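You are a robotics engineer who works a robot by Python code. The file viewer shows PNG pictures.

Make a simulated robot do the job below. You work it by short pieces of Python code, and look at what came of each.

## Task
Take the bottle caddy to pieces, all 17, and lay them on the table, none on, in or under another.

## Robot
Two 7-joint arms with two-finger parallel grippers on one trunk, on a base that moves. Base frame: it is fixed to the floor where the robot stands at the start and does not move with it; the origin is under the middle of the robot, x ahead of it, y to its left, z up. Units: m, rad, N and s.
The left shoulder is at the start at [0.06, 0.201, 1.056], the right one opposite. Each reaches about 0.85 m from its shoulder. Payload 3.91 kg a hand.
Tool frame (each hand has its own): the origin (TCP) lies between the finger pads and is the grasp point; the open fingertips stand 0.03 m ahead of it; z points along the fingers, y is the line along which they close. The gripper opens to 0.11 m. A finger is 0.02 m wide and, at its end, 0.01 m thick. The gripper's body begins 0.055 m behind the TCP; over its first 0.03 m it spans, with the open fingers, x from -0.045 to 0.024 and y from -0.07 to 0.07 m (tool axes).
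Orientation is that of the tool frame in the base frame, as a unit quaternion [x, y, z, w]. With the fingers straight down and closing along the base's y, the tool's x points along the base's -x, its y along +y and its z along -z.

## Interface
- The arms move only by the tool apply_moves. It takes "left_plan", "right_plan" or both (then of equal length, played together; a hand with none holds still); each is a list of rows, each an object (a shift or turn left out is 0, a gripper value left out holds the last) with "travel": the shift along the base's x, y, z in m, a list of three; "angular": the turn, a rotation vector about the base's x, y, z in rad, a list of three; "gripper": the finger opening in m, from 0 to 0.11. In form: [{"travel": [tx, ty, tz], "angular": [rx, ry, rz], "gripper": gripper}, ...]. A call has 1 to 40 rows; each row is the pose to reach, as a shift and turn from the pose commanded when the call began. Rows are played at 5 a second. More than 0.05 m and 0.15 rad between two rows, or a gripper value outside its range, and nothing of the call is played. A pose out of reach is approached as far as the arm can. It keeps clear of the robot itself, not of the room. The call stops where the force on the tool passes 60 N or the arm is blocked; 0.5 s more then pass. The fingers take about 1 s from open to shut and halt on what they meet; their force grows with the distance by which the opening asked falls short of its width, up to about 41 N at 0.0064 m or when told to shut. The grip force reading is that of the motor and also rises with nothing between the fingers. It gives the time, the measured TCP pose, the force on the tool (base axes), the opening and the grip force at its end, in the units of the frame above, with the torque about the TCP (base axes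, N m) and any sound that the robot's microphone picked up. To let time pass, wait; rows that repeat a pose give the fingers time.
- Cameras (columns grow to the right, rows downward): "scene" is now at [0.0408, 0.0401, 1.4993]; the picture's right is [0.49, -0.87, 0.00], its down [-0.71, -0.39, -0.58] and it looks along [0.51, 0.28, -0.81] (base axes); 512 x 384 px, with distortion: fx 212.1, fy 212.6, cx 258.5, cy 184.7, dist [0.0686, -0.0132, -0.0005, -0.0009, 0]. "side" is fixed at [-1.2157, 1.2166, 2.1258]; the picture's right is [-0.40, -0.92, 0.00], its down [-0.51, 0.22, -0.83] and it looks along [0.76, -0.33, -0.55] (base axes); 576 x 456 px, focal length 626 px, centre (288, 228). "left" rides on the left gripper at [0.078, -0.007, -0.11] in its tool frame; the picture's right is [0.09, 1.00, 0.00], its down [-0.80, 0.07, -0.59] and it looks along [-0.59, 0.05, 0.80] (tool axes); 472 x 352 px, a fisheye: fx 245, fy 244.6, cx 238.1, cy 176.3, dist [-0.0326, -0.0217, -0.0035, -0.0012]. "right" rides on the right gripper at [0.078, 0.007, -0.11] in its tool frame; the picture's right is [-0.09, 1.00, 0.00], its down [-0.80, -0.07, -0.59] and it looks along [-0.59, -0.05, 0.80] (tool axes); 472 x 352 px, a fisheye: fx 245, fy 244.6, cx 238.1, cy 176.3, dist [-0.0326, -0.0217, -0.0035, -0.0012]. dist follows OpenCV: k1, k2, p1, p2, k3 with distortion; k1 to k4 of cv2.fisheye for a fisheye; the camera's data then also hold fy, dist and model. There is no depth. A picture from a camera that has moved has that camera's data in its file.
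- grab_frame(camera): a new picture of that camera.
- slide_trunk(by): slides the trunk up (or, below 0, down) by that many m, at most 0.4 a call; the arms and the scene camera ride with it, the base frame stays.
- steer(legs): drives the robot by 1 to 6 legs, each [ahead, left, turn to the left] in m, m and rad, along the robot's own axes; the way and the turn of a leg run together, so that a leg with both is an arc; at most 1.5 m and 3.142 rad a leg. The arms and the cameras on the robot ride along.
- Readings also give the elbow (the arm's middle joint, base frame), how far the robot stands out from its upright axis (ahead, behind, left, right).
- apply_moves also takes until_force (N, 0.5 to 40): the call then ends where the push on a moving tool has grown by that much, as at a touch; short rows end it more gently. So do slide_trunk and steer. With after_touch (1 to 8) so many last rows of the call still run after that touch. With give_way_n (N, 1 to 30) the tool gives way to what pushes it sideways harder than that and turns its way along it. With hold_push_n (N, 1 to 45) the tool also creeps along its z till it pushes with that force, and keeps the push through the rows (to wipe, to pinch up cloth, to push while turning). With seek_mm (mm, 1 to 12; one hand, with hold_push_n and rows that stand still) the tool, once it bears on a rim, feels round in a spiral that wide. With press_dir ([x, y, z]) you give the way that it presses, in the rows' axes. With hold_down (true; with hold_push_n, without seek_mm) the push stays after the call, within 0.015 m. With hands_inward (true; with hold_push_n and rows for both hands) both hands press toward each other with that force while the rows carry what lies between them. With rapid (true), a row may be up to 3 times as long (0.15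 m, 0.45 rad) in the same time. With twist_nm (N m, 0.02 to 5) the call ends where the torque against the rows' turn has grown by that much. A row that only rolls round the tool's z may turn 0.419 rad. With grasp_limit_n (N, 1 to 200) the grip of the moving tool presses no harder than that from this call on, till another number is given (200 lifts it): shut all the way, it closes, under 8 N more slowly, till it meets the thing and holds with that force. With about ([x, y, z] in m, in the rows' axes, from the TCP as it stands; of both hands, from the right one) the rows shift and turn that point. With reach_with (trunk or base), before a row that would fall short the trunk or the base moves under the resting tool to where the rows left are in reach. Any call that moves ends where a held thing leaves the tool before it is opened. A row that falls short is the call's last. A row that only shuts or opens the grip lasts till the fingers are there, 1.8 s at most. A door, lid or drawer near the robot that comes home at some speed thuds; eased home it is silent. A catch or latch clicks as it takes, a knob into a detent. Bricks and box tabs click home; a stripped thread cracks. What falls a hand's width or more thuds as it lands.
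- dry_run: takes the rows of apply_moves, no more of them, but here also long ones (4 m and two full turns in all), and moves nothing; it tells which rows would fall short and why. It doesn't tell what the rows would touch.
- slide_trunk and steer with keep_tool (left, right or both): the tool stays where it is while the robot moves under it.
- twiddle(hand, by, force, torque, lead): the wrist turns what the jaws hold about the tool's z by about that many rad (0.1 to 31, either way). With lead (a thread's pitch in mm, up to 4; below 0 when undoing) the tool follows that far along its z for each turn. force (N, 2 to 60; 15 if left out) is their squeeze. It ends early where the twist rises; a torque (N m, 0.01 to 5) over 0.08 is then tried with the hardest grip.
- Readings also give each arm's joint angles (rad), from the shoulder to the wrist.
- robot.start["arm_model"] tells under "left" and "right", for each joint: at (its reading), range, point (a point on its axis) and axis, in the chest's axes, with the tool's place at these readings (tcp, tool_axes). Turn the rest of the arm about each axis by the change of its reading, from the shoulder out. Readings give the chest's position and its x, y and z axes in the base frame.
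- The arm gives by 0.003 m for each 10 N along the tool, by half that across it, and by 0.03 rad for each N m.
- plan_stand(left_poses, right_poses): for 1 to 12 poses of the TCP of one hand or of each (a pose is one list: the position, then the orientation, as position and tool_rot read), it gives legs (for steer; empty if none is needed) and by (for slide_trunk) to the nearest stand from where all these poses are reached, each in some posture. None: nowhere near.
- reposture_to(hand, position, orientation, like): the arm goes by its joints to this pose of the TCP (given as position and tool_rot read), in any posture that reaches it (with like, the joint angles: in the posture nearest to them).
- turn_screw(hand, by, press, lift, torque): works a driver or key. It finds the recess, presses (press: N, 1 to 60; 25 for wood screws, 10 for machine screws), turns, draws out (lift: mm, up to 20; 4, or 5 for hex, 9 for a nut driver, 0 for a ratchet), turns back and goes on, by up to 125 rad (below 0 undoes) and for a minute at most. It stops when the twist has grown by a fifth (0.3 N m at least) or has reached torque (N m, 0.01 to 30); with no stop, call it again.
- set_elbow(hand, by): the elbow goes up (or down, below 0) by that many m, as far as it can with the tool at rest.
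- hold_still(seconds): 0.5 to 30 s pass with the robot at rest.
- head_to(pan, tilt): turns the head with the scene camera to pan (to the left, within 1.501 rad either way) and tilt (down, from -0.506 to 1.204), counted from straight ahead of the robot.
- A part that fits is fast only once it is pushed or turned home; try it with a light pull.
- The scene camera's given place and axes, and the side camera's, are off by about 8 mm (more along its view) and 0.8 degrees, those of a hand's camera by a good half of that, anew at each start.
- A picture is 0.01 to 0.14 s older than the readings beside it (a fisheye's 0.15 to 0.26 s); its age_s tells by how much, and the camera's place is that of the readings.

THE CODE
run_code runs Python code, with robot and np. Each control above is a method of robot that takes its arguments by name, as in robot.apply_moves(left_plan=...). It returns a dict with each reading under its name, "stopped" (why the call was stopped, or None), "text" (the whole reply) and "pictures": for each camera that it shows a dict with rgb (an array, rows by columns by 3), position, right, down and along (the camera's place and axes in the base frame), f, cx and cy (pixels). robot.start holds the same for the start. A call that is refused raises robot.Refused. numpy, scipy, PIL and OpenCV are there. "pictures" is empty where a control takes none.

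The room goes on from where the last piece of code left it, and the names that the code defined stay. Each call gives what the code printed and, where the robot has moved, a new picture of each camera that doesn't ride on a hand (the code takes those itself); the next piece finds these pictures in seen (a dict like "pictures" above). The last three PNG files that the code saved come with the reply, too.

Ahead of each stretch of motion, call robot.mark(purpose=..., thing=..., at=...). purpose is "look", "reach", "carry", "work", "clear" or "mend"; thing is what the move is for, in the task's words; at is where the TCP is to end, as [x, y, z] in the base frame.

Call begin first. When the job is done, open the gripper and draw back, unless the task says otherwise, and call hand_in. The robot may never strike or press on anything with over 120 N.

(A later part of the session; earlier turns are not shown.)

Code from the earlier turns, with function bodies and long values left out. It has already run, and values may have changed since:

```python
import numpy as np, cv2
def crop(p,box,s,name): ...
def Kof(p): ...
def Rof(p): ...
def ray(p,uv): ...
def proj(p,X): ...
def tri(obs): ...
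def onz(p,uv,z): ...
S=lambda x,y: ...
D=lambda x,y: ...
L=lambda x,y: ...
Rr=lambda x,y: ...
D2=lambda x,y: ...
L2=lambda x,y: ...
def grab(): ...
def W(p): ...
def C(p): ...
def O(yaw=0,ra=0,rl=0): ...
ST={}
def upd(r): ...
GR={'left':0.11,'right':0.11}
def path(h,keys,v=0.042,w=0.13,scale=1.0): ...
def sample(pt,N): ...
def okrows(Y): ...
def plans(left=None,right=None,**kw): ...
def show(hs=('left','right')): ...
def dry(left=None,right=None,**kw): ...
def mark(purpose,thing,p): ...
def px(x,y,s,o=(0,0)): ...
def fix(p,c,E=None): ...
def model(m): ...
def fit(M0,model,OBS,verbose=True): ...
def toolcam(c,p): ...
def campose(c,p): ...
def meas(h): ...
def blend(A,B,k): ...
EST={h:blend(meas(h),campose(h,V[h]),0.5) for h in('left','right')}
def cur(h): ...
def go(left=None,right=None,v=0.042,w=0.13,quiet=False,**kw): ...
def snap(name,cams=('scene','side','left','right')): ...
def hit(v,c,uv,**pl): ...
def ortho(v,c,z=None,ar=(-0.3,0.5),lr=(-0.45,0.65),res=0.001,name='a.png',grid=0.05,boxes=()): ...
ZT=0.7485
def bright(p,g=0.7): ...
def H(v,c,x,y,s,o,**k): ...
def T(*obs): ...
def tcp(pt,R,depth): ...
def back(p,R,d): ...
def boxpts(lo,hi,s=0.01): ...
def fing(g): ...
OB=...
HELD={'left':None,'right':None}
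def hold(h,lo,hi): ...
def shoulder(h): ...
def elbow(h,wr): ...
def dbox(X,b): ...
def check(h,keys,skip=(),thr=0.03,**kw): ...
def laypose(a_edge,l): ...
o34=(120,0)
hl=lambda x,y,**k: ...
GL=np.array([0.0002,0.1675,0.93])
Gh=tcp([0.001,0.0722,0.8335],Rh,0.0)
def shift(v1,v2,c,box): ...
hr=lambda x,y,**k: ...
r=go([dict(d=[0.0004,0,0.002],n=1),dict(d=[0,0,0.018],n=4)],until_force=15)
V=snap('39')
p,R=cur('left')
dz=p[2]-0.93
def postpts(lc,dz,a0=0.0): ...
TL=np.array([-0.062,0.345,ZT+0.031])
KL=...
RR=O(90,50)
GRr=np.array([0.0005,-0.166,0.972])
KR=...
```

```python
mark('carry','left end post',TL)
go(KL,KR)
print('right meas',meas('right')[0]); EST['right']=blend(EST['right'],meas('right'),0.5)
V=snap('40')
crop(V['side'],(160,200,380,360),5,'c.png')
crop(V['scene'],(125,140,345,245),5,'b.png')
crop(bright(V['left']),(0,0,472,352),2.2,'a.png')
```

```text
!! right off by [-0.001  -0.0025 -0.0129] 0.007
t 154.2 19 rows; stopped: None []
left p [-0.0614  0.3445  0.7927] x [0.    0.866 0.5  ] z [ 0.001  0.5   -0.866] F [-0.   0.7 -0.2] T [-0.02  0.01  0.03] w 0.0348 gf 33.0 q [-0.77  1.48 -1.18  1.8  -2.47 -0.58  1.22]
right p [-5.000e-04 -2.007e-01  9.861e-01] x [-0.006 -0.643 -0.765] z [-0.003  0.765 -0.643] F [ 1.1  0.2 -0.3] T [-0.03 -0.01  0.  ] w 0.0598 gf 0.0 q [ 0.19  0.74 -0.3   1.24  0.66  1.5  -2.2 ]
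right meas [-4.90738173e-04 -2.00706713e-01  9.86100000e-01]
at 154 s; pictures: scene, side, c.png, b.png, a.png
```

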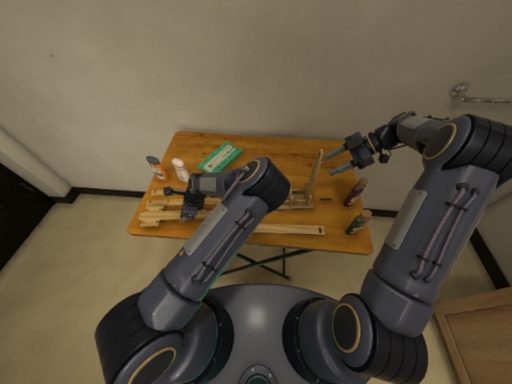

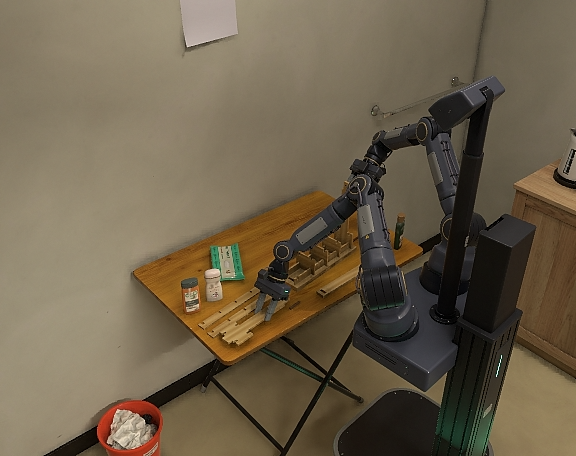

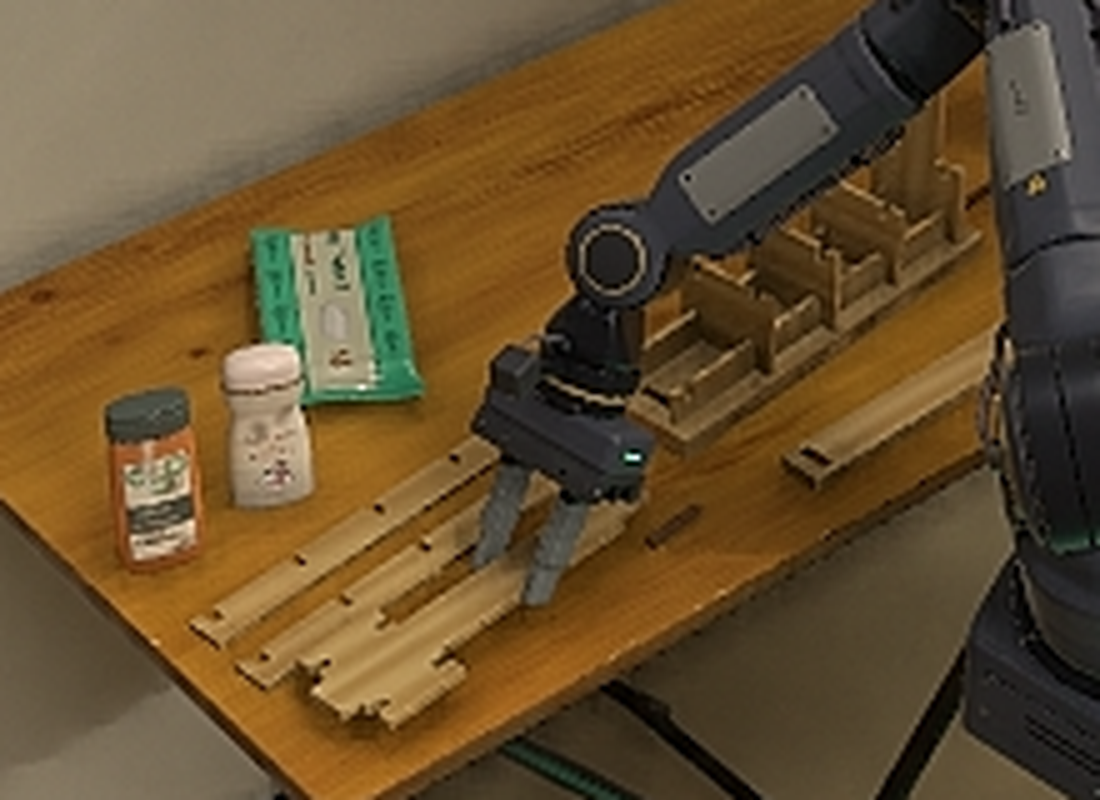

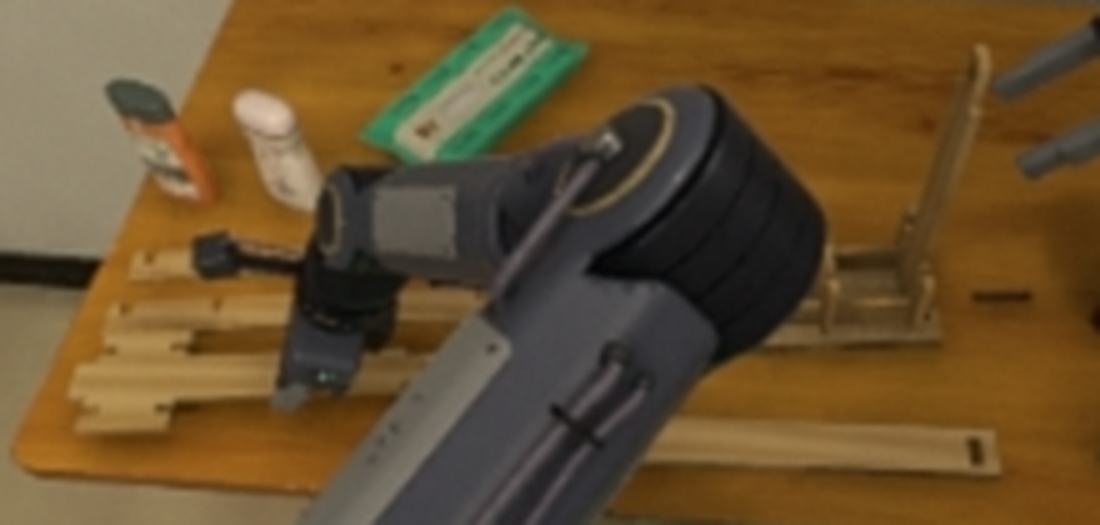

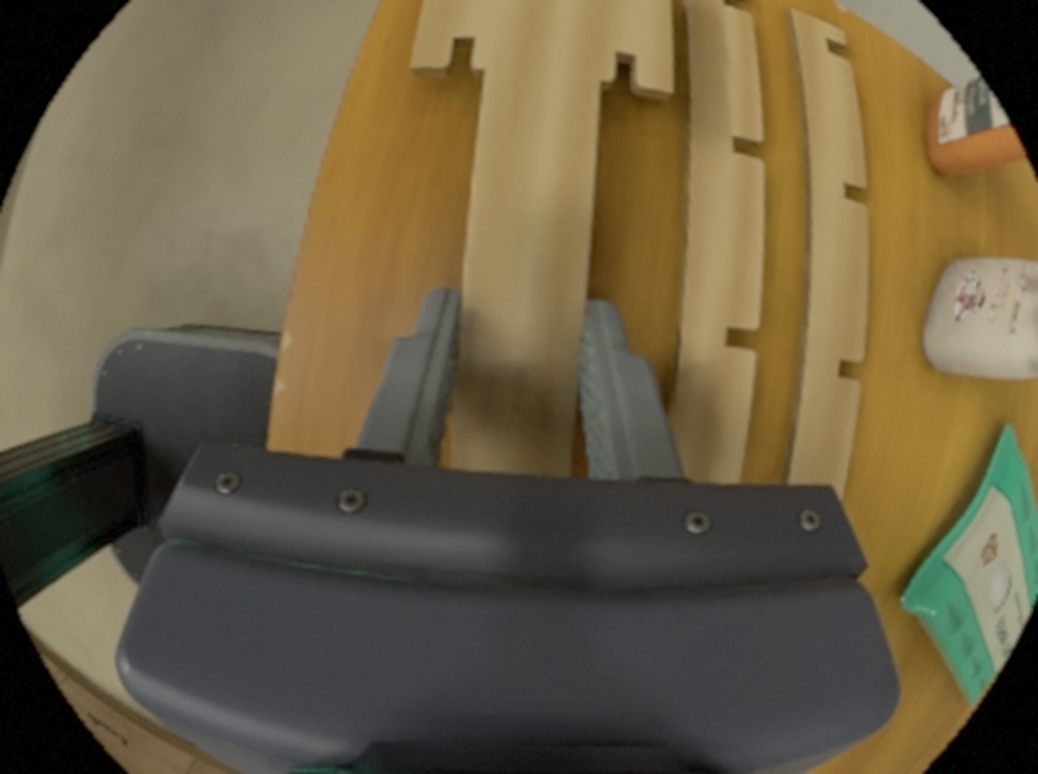

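```python
print(C(ST['left_elbow']),C(ST['right_elbow']))
go([dict(p=TL+[0,0,-0.006],n=3)],until_force=2.5)
if abs(cur('left')[0][2]-TL[2])<0.007:
    mark('clear','left end post',TL+[0,0,0.06])
    GR['left']=0.0355; HELD['left']=None
    go([dict(d=[0,0,0.0005],g=0.056,n=3)])
V=snap('41')
crop(V['side'],(160,200,380,360),5,'c.png')
crop(bright(V['left']),(0,0,472,352),2.2,'a.png')
print(C(ST['left_elbow']))
```

```text
[-0.22313927  0.06166046  1.1679    ] [-0.25325103 -0.25529696  1.2763    ]
t 155.5 3 rows; stopped: stopped in row 3 (left hand): the force on the tool changed by as much as was asked; the commanded pose now lies on the row's line, as far along as the tool got ["stopped in row 3 (left hand): the force on the tool changed by as much as was asked; the commanded pose now lies on the row's line, as far along as the tool got"]
left p [-0.0607  0.3457  0.7816] x [0.001 0.866 0.5  ] z [ 0.001  0.5   -0.866] F [ 0.5  0.6 -1. ] T [-0.04  0.01  0.02] w 0.0348 gf 32.5 q [-0.75  1.5  -1.17  1.79 -2.45 -0.56  1.22]
t 157.4 3 rows; stopped: None []
left p [-0.0609  0.3457  0.7822] x [0.001 0.865 0.501] z [ 0.001  0.501 -0.865] F [ 0.3 -0.1  0.3] T [-0.03 -0.02  0.03] w 0.0557 gf 0.0 q [-0.76  1.5  -1.17  1.8  -2.45 -0.56  1.22]
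[-0.22128803  0.06016952  1.1589    ]
at 157 s; pictures: scene, side, c.png, a.png
```

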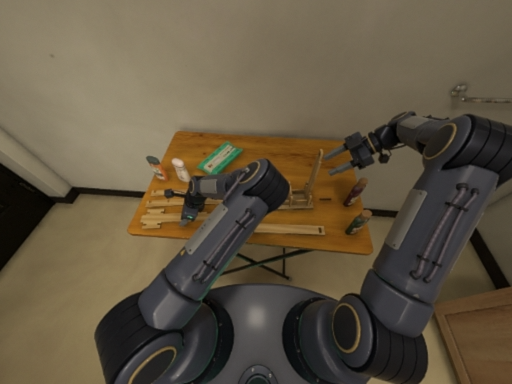

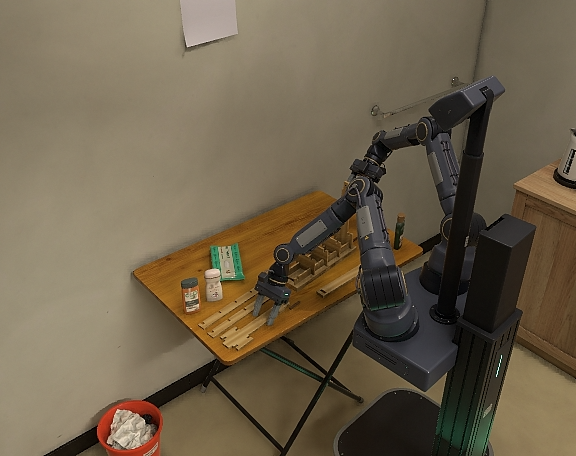

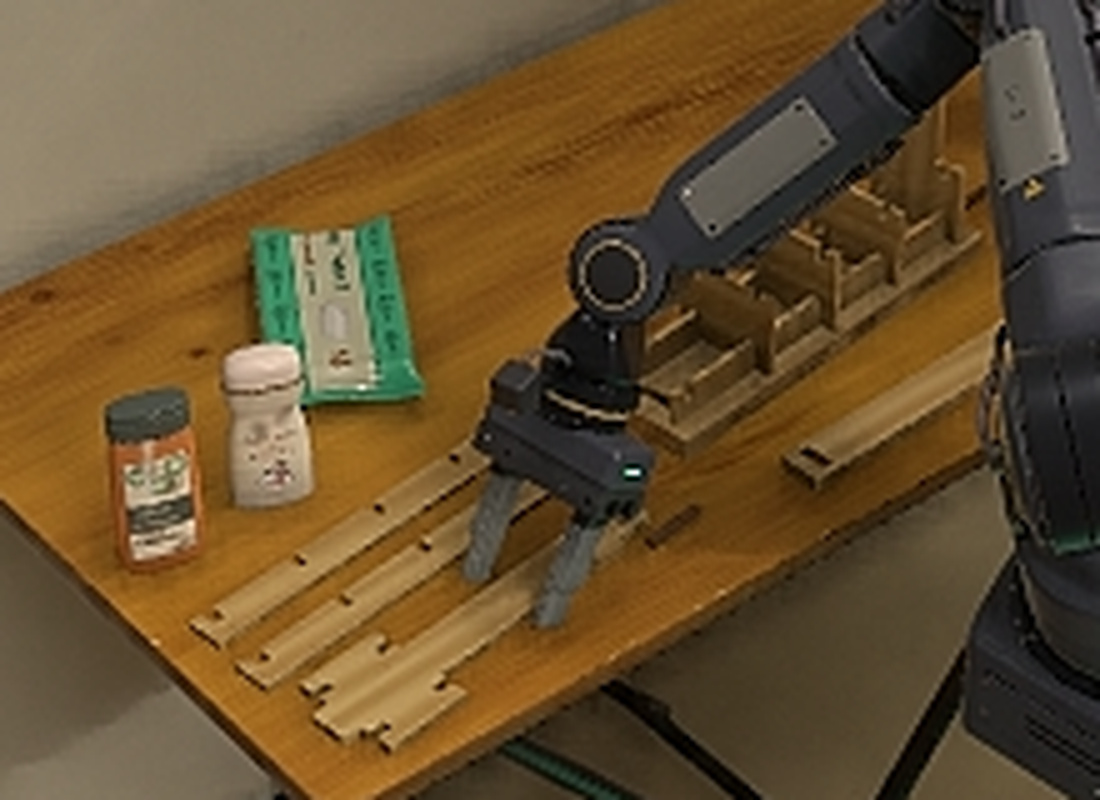

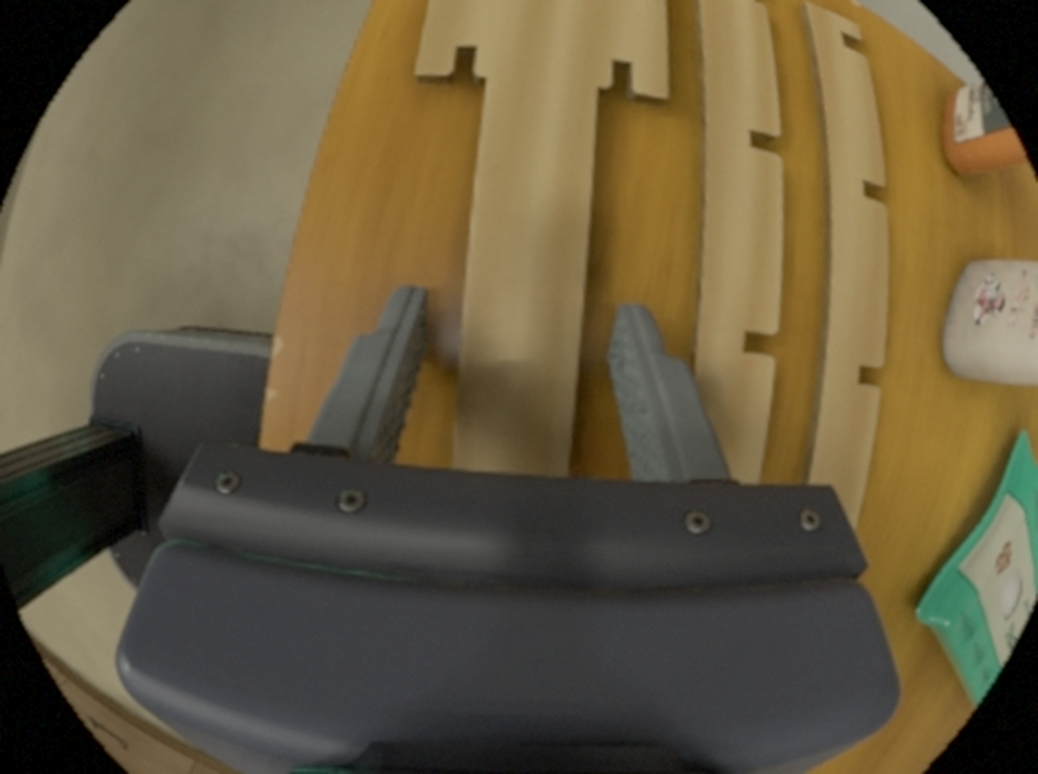

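```python
OB['postLflat']=([-0.104,0.235,ZT],[-0.019,0.525,0.756])
Rh=O(-90,-18); Gh=tcp([0.0,-0.0715,0.8335],Rh,0.0)
KL=[dict(d=[0,-0.005,0.04],n=2),dict(p=[-0.045,0.22,0.905],R=O(-90,5),g=0.025),dict(p=[-0.005,-0.02,0.905],R=O(-90,-15),g=0.0),dict(p=Gh+[0,0,0.014],R=Rh,n=3)]
check('left',KL); dry(KL)
V=snap('42',('right',)); crop(bright(V['right']),(120,0,360,230),4,'b.png')
```

```text
left rows~17 maxD 0.533 {'fing-postLflat': (-0.003, 0.02), 'fing-table': (0.003, 0.0), 'fing-fence': (0.01, 1.0), 'fing-slat2': (0.02, 0.0)}
18 rows; every row is in reach
at 157 s; pictures: scene, side, b.png
```

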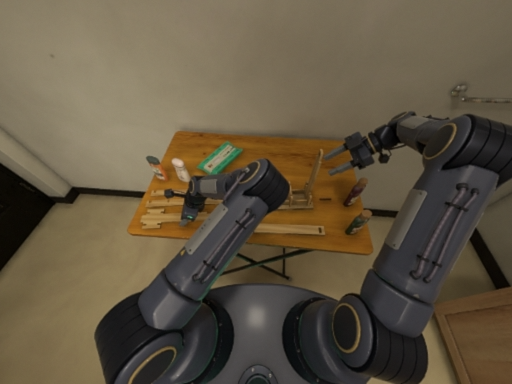

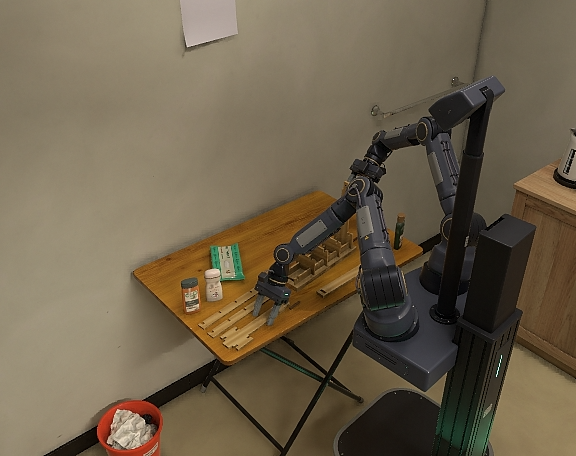

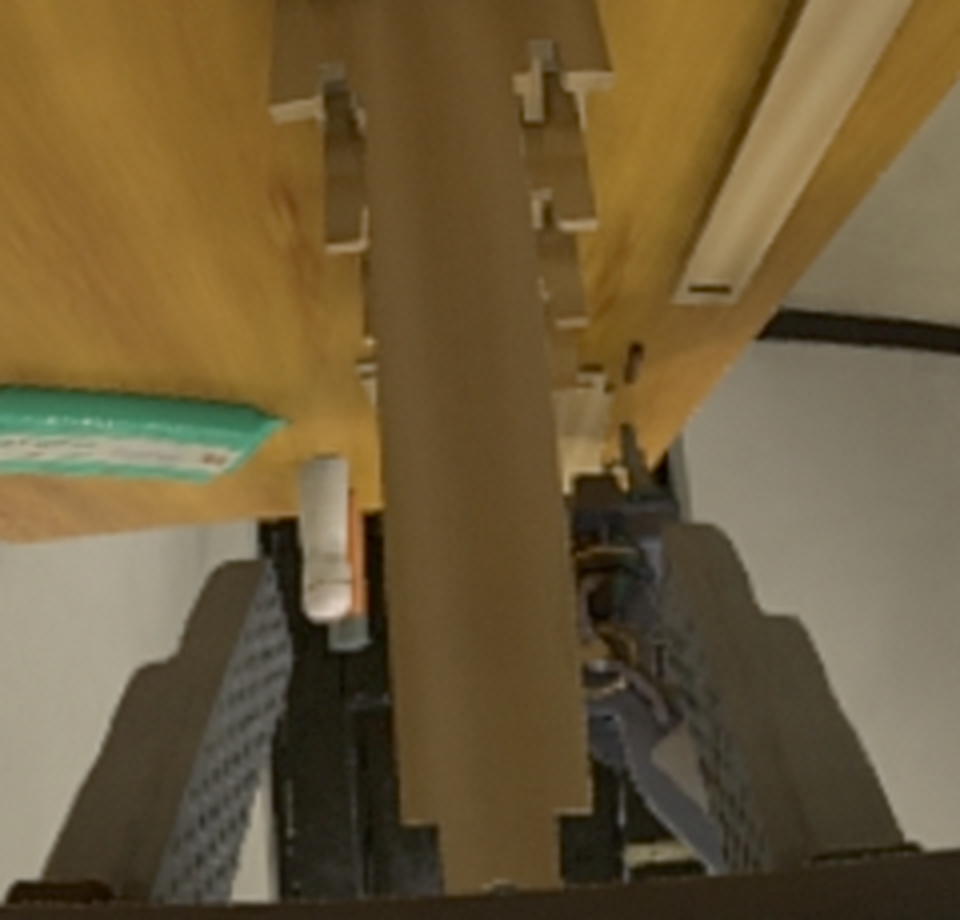

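```python
hr=lambda x,y,**k:H('42','right',x,y,4,o34,**k)
print('R',[hr(*q,l=-0.1485) for q in[(372,300),(546,300),(386,550),(570,550),(401,820),(592,808)]])
GRr=np.array([0.0,-0.1655,0.970])
mark('reach','right end post and base',GRr)
go(KL,[dict(n=12),dict(p=GRr,R=RR,n=5)])
print(C(ST['left_elbow']),C(ST['right_elbow']))
V=snap('43')
crop(bright(V['left']),(120,0,360,230),4,'a.png')
crop(bright(V['right']),(120,0,360,230),3,'b.png')
crop(V['side'],(240,140,420,310),5,'c.png')
```

```text
R [array([ 0.0167, -0.1485,  0.8964]), array([-0.0188, -0.1485,  0.9005]), array([ 0.0164, -0.1485,  0.9508]), array([-0.0183, -0.1485,  0.9539]), array([ 0.017 , -0.1485,  1.0019]), array([-0.0184, -0.1485,  1.0023])]
t 161.5 18 rows; stopped: None []
left p [ 0.     -0.0626  0.8755] x [-0.001  0.951 -0.309] z [ 0.    -0.309 -0.951] F [ 0.  -0.9  0.2] T [-0.01 -0.03  0.01] w 0.0 gf 16.0 q [-0.96  1.35 -0.93  1.23 -2.08 -1.05  1.55]
right p [ 3.000e-04 -1.652e-01  9.701e-01] x [-0.    -0.643 -0.766] z [ 0.001  0.766 -0.643] F [-0.1  0.3 -0.9] T [ 0.01 -0.03  0.  ] w 0.0598 gf 0.0 q [ 0.14  0.75 -0.28  1.32  0.67  1.39 -2.2 ]
[-0.27416084  0.04623842  1.2187    ] [-0.25049264 -0.24941042  1.2788    ]
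at 161 s; pictures: scene, side, a.png, b.png, c.png
```

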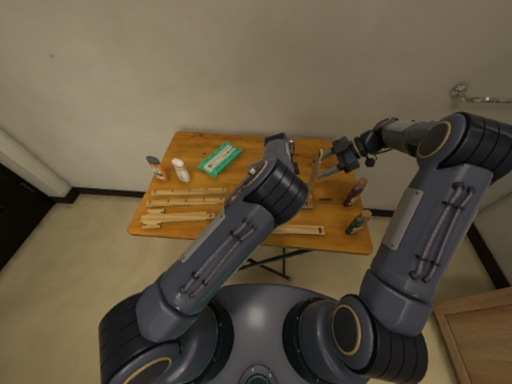

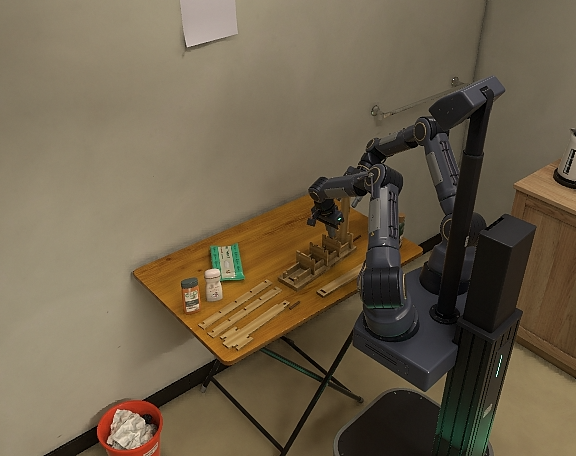

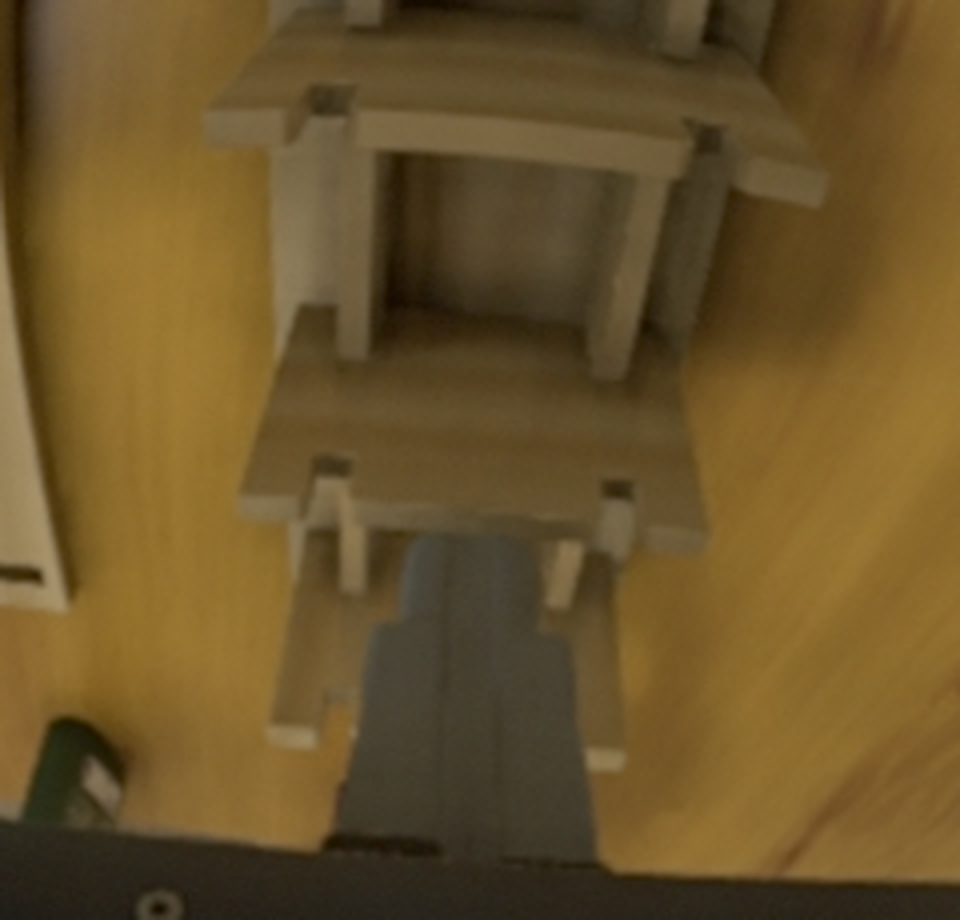

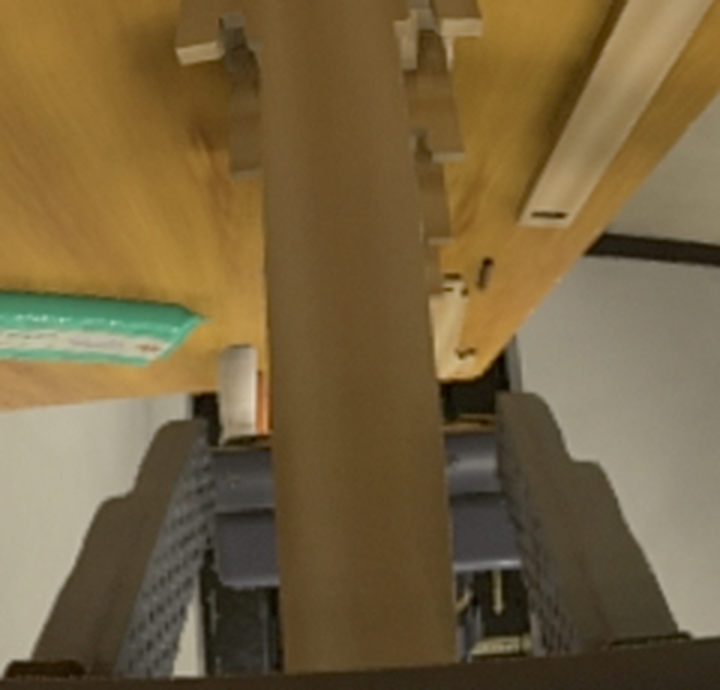

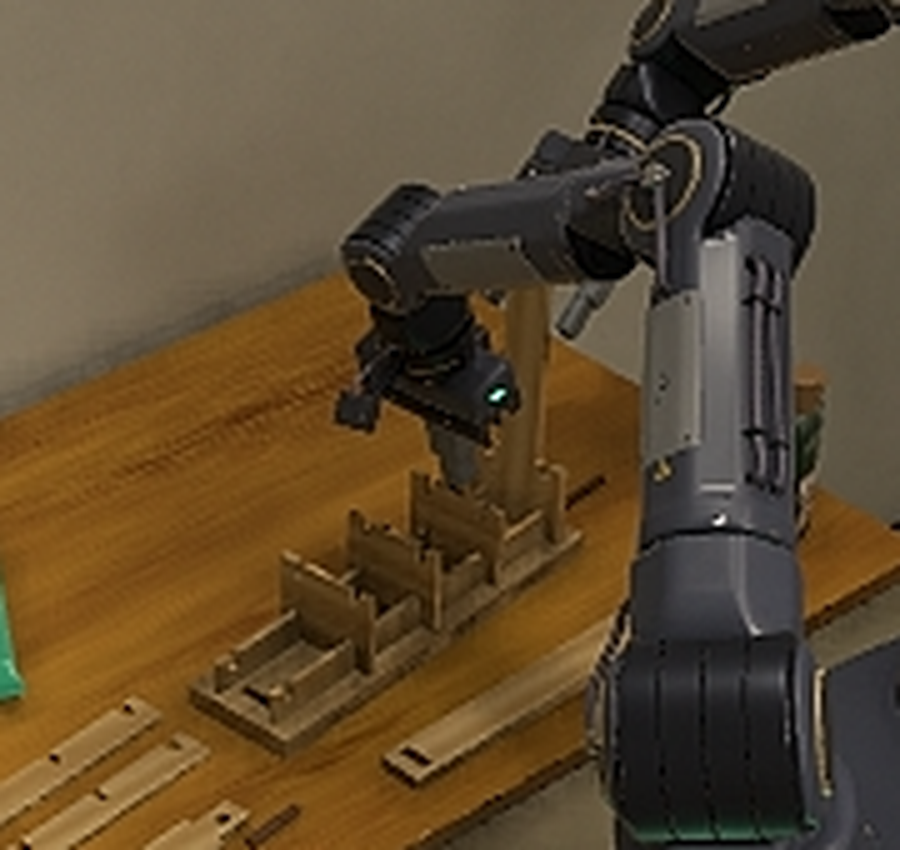

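```python
hl=lambda x,y,**k:H('43','left',x,y,4,o34,**k)
print([hl(*q,z=0.833) for q in[(240,495),(239,517),(707,530),(704,551)]])
dv=np.mean([hl(*q,z=0.833) for q in[(240,495),(239,517),(707,530),(704,551)]],0)
Gh=tcp([dv[0],dv[1],0.8335],Rh,0.0); print(Gh)
mark('work','base of the bottle caddy, held down',Gh)
go([dict(p=Gh+[0,0,-0.005],n=3)],until_force=3)
r=go([dict(n=4)],hold_push_n=25,hold_down=True,press_dir=[0,0,-1])
V=snap('44',('right',)); show()
hr=lambda x,y,**k:H('44','right',x,y,3,o34,**k)
crop(bright(V['right']),(120,0,360,230),3,'b.png')
print(shift('43','44','right',(176,0,215,25)))
```

```text
[array([-0.0403, -0.0663,  0.833 ]), array([-0.0409, -0.0717,  0.833 ]), array([ 0.0408, -0.0653,  0.833 ]), array([ 0.0416, -0.0706,  0.833 ])]
[ 3.00000000e-04 -5.92044902e-02  8.62031695e-01]
t 162.9 3 rows; stopped: stopped in row 3 (left hand): the force on the tool changed by as much as was asked; the commanded pose now lies on the row's line, as far along as the tool got ["stopped in row 3 (left hand): the force on the tool changed by as much as was asked; the commanded pose now lies on the row's line, as far along as the tool got"]
left p [ 4.000e-04 -6.020e-02  8.631e-01] x [-0.001  0.951 -0.311] z [ 0.003 -0.311 -0.951] F [ 0.1 -0.2  0.5] T [ 0.01  0.03 -0.02] w 0.0 gf 16.6 q [-0.94  1.37 -0.92  1.23 -2.07 -1.03  1.53]
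t 163.8 4 rows; stopped: None []
left p [ 2.000e-04 -6.080e-02  8.632e-01] x [-0.     0.949 -0.314] z [ 0.003 -0.314 -0.949] F [-4.1  0.6 25.1] T [-0.17  0.21 -0.07] w 0.0 gf 16.7 q [-0.94  1.37 -0.91  1.23 -2.06 -1.03  1.52]
left p [ 2.000e-04 -6.080e-02  8.632e-01] x [-0.     0.949 -0.314] z [ 0.003 -0.314 -0.949] F [-4.1  0.6 25.1] T [-0.17  0.21 -0.07] w 0.0 gf 16.7 q [-0.94  1.37 -0.91  1.23 -2.06 -1.03  1.52]
right p [ 1.000e-04 -1.647e-01  9.699e-01] x [-0.001 -0.643 -0.765] z [ 0.002  0.765 -0.643] F [ 0.3 -0.8 -0.1] T [0.01 0.01 0.  ] w 0.0598 gf 0.0 q [ 0.14  0.76 -0.28  1.32  0.67  1.39 -2.2 ]
(-0.85, -0.89, 0.988)
at 164 s; pictures: scene, side, b.png
```

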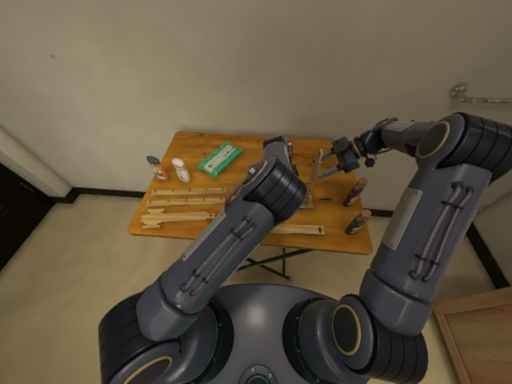

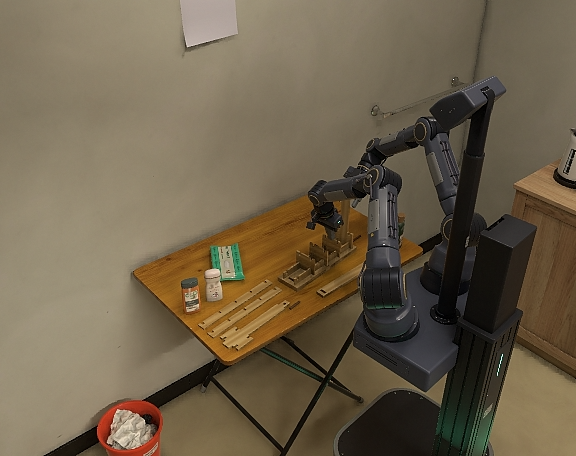

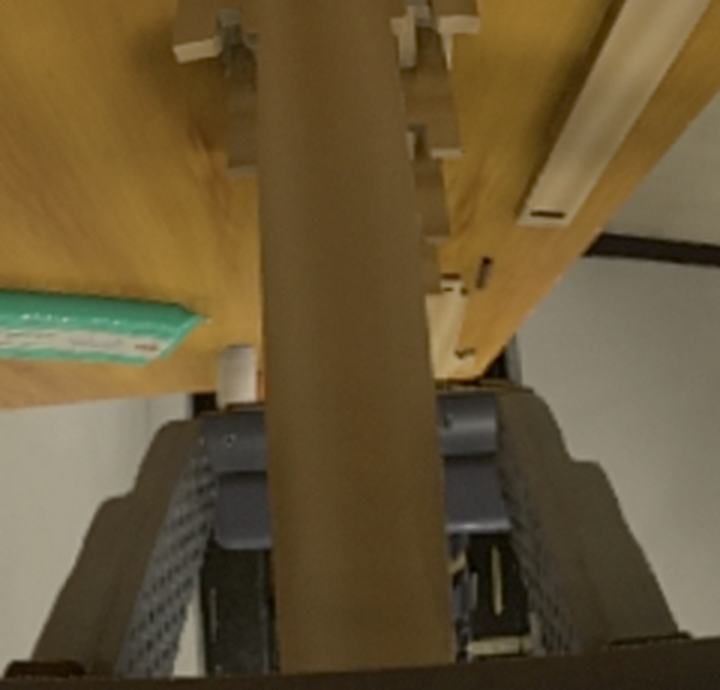

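```python
go(right=[dict(g=0.0,n=1)],grasp_limit_n=35)
z0R=cur('right')[0][2]
if 0.032<ST['right_grip_width']<0.038:
    mark('work','right end post',GRr+[0,0,0.045])
    go(right=[dict(d=[0,0,0.02],n=5)],until_force=20)
show(['left'])
V=snap('45')
crop(bright(V['left']),(120,0,360,230),4,'a.png')
crop(bright(V['right']),(120,0,360,230),3,'b.png')
crop(V['side'],(280,170,400,290),7,'c.png')
```

```text
t 165.2 1 rows; stopped: None []
right p [ 0.     -0.1646  0.9698] x [-0.001 -0.642 -0.766] z [ 0.002  0.766 -0.642] F [-2.3  0.8  0.9] T [-0.02 -0.04 -0.01] w 0.035 gf 31.7 q [ 0.14  0.76 -0.28  1.32  0.67  1.39 -2.2 ]
t 166.8 5 rows; stopped: None ['heard: pop']
right p [ 1.000e-04 -1.647e-01  9.895e-01] x [-0.002 -0.642 -0.767] z [ 0.002  0.767 -0.642] F [ 0.4  0.8 -0.8] T [-0.    0.02 -0.01] w 0.035 gf 31.8 q [ 0.13  0.73 -0.27  1.3   0.66  1.42 -2.17]
left p [ 1.000e-04 -6.160e-02  8.632e-01] x [ 0.001  0.948 -0.318] z [ 0.002 -0.318 -0.948] F [-3.1  0.3 23.8] T [-0.21  0.2   0.02] w 0.0 gf 16.5 q [-0.94  1.37 -0.91  1.23 -2.06 -1.03  1.52]
at 167 s; pictures: scene, side, a.png, b.png, c.png
```

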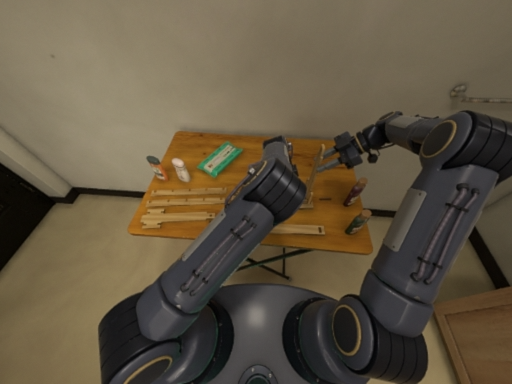

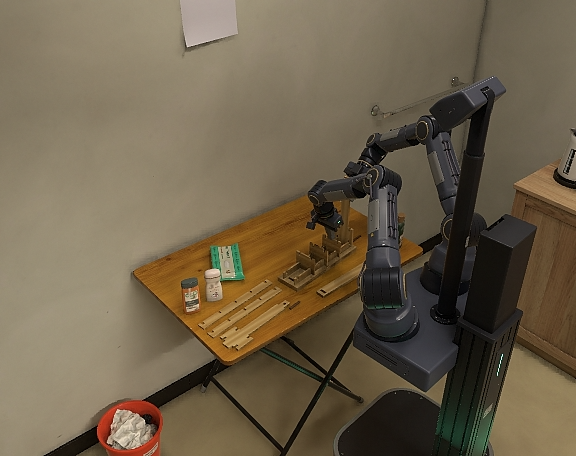

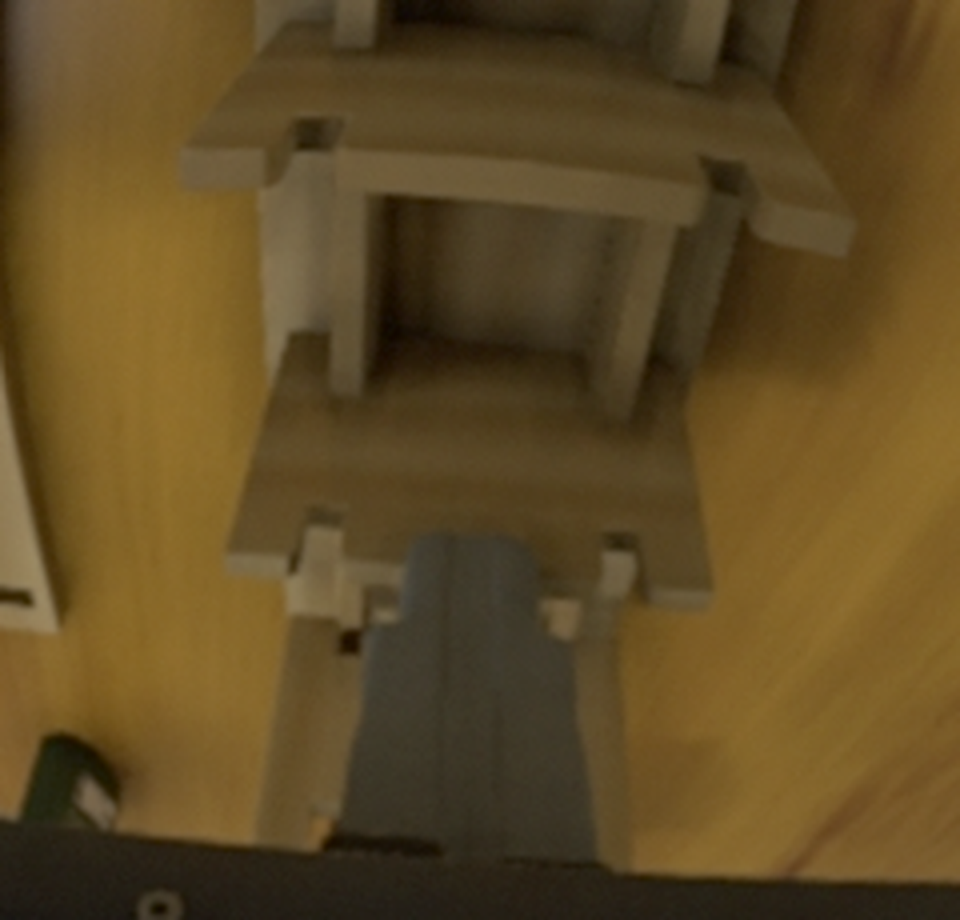

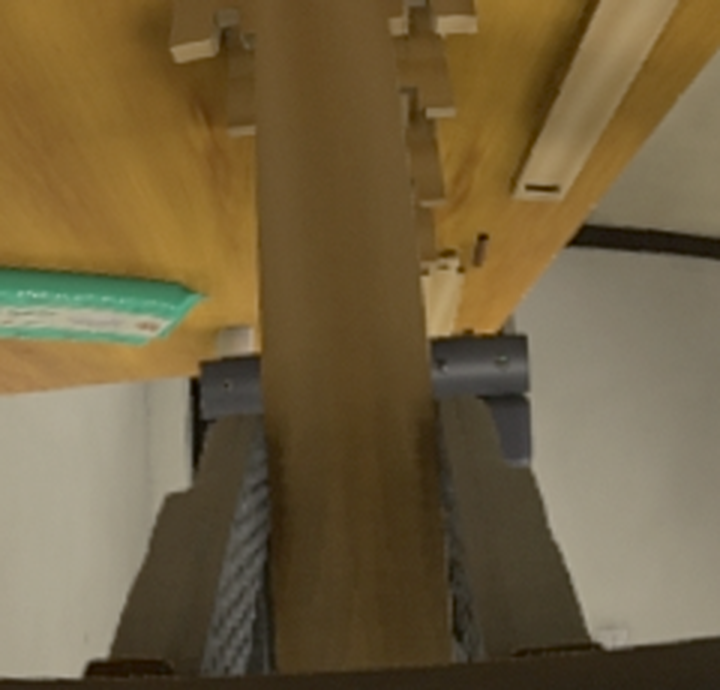

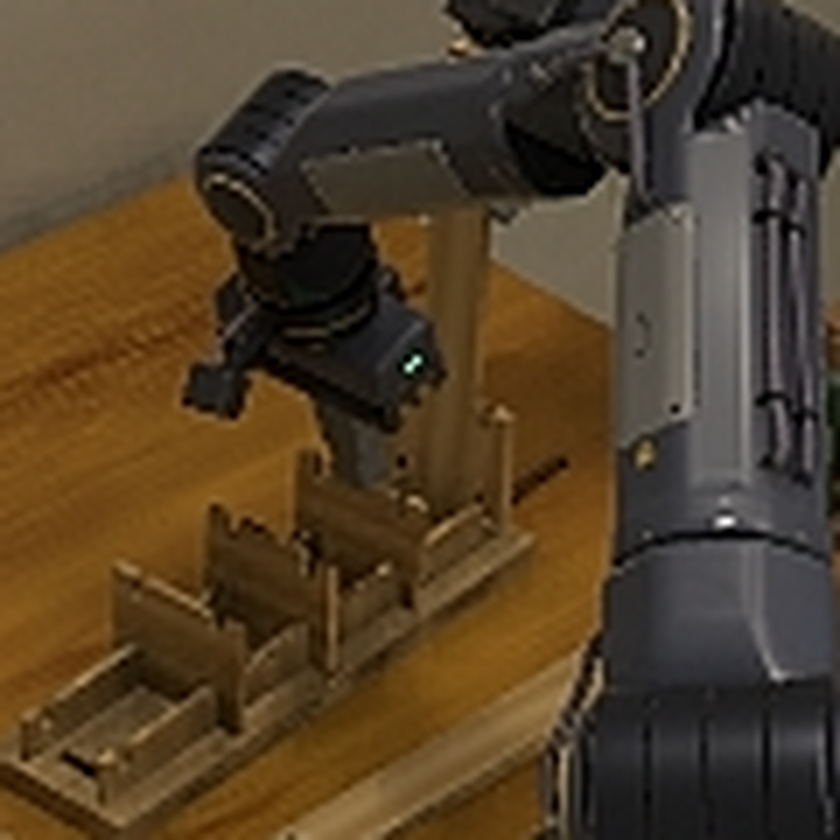

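```python
p,R=cur('right'); dz=p[2]-z0R
HELD['right']=R.inv().apply(postpts(-0.1445,dz)-p); del OB['postR']
OB['fence']=([-0.042,-0.076,0.76],[0.045,0.076,0.834])
TR=np.array([0.135,-0.148,ZT+0.0294])
KR=[dict(d=[0,0,0.033],n=3),dict(p=[0.08,-0.168,1.03],R=O(90,38),n=4),dict(p=[0.13,-0.158,0.945],R=O(90,-3),n=7),dict(p=TR+[0,0,0.014],R=O(90,-40),n=7)]
KL=[dict(n=1),dict(d=[0,0.005,0.055],n=2.5),dict(p=[-0.03,0.16,0.96],R=O(-90,-25),g=0.0,n=6),dict(p=[-0.06,0.42,1.0],R=O(-90,-30),n=8),dict(n=3.5)]
check('right',KR); check('left',KL); dry(KL,KR)
```

```text
right rows~21 maxD 0.627 {'held-low': (-0.017, 0.05), 'held-base': (0.004, 0.0), 'fing-table': (0.014, 1.0), 'held-table': (0.019, 1.0), 'body-fence': (0.02, 0.92)}
left rows~21 maxD 0.532 {'fing-fence': (-0.002, 0.0)}
21 rows; every row is in reach
at 167 s; pictures: scene, side
```

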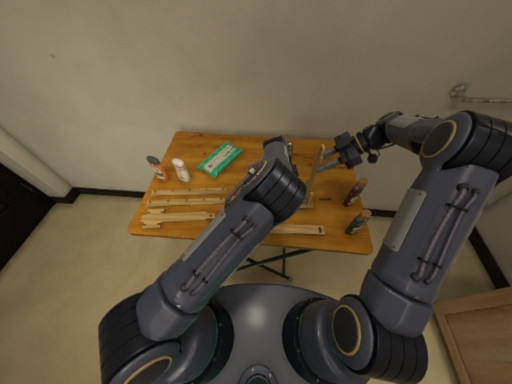

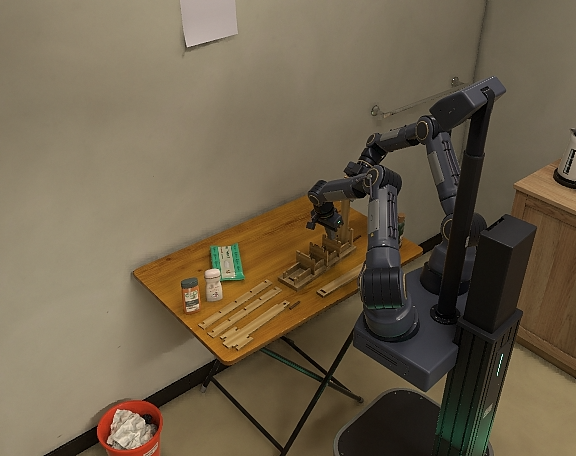

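```python
mark('carry','right end post',TR)
go(KL,KR)
EST['left']=meas('left')
go(right=[dict(p=TR+[0,0,-0.006],n=3)],until_force=2.5)
print(C(ST['left_elbow']),C(ST['right_elbow']))
V=snap('46')
crop(V['side'],(260,150,440,300),5,'c.png')
crop(V['scene'],(195,120,385,245),5,'b.png')
crop(bright(V['right']),(0,0,472,352),2.2,'a.png')
```

```text
!! left off by [ 0.      0.0004 -0.0123] 0.008
t 172.1 21 rows; stopped: None []
left p [-0.06    0.4204  0.9877] x [-0.002  0.87  -0.494] z [-0.001 -0.494 -0.87 ] F [-0.3  0.7 -0.4] T [ 0.01 -0.    0.  ] w 0.0 gf 16.7 q [-0.23  0.7  -1.16  1.52 -2.38 -1.48  0.61]
right p [ 0.1351 -0.1483  0.792 ] x [-0.    -0.766  0.643] z [ 0.001 -0.643 -0.766] F [0.2 0.  0. ] T [0.07 0.   0.03] w 0.035 gf 31.6 q [-0.36  1.63 -0.87  0.58 -0.15  1.24 -1.28]
t 173.5 3 rows; stopped: stopped in row 3 (right hand): the force on the tool changed by as much as was asked; the commanded pose now lies on the row's line, as far along as the tool got ["stopped in row 3 (right hand): the force on the tool changed by as much as was asked; the commanded pose now lies on the row's line, as far along as the tool got"]
right p [ 0.1375 -0.1492  0.7794] x [-0.    -0.766  0.643] z [ 0.002 -0.643 -0.766] F [ 0.3 -0.   0.4] T [0.05 0.01 0.02] w 0.035 gf 32.3 q [-0.34  1.66 -0.86  0.54 -0.15  1.25 -1.27]
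[-0.24188638  0.31243834  1.3154    ] [-0.15026984 -0.02058367  1.0702    ]
at 174 s; pictures: scene, side, c.png, b.png, a.png
```

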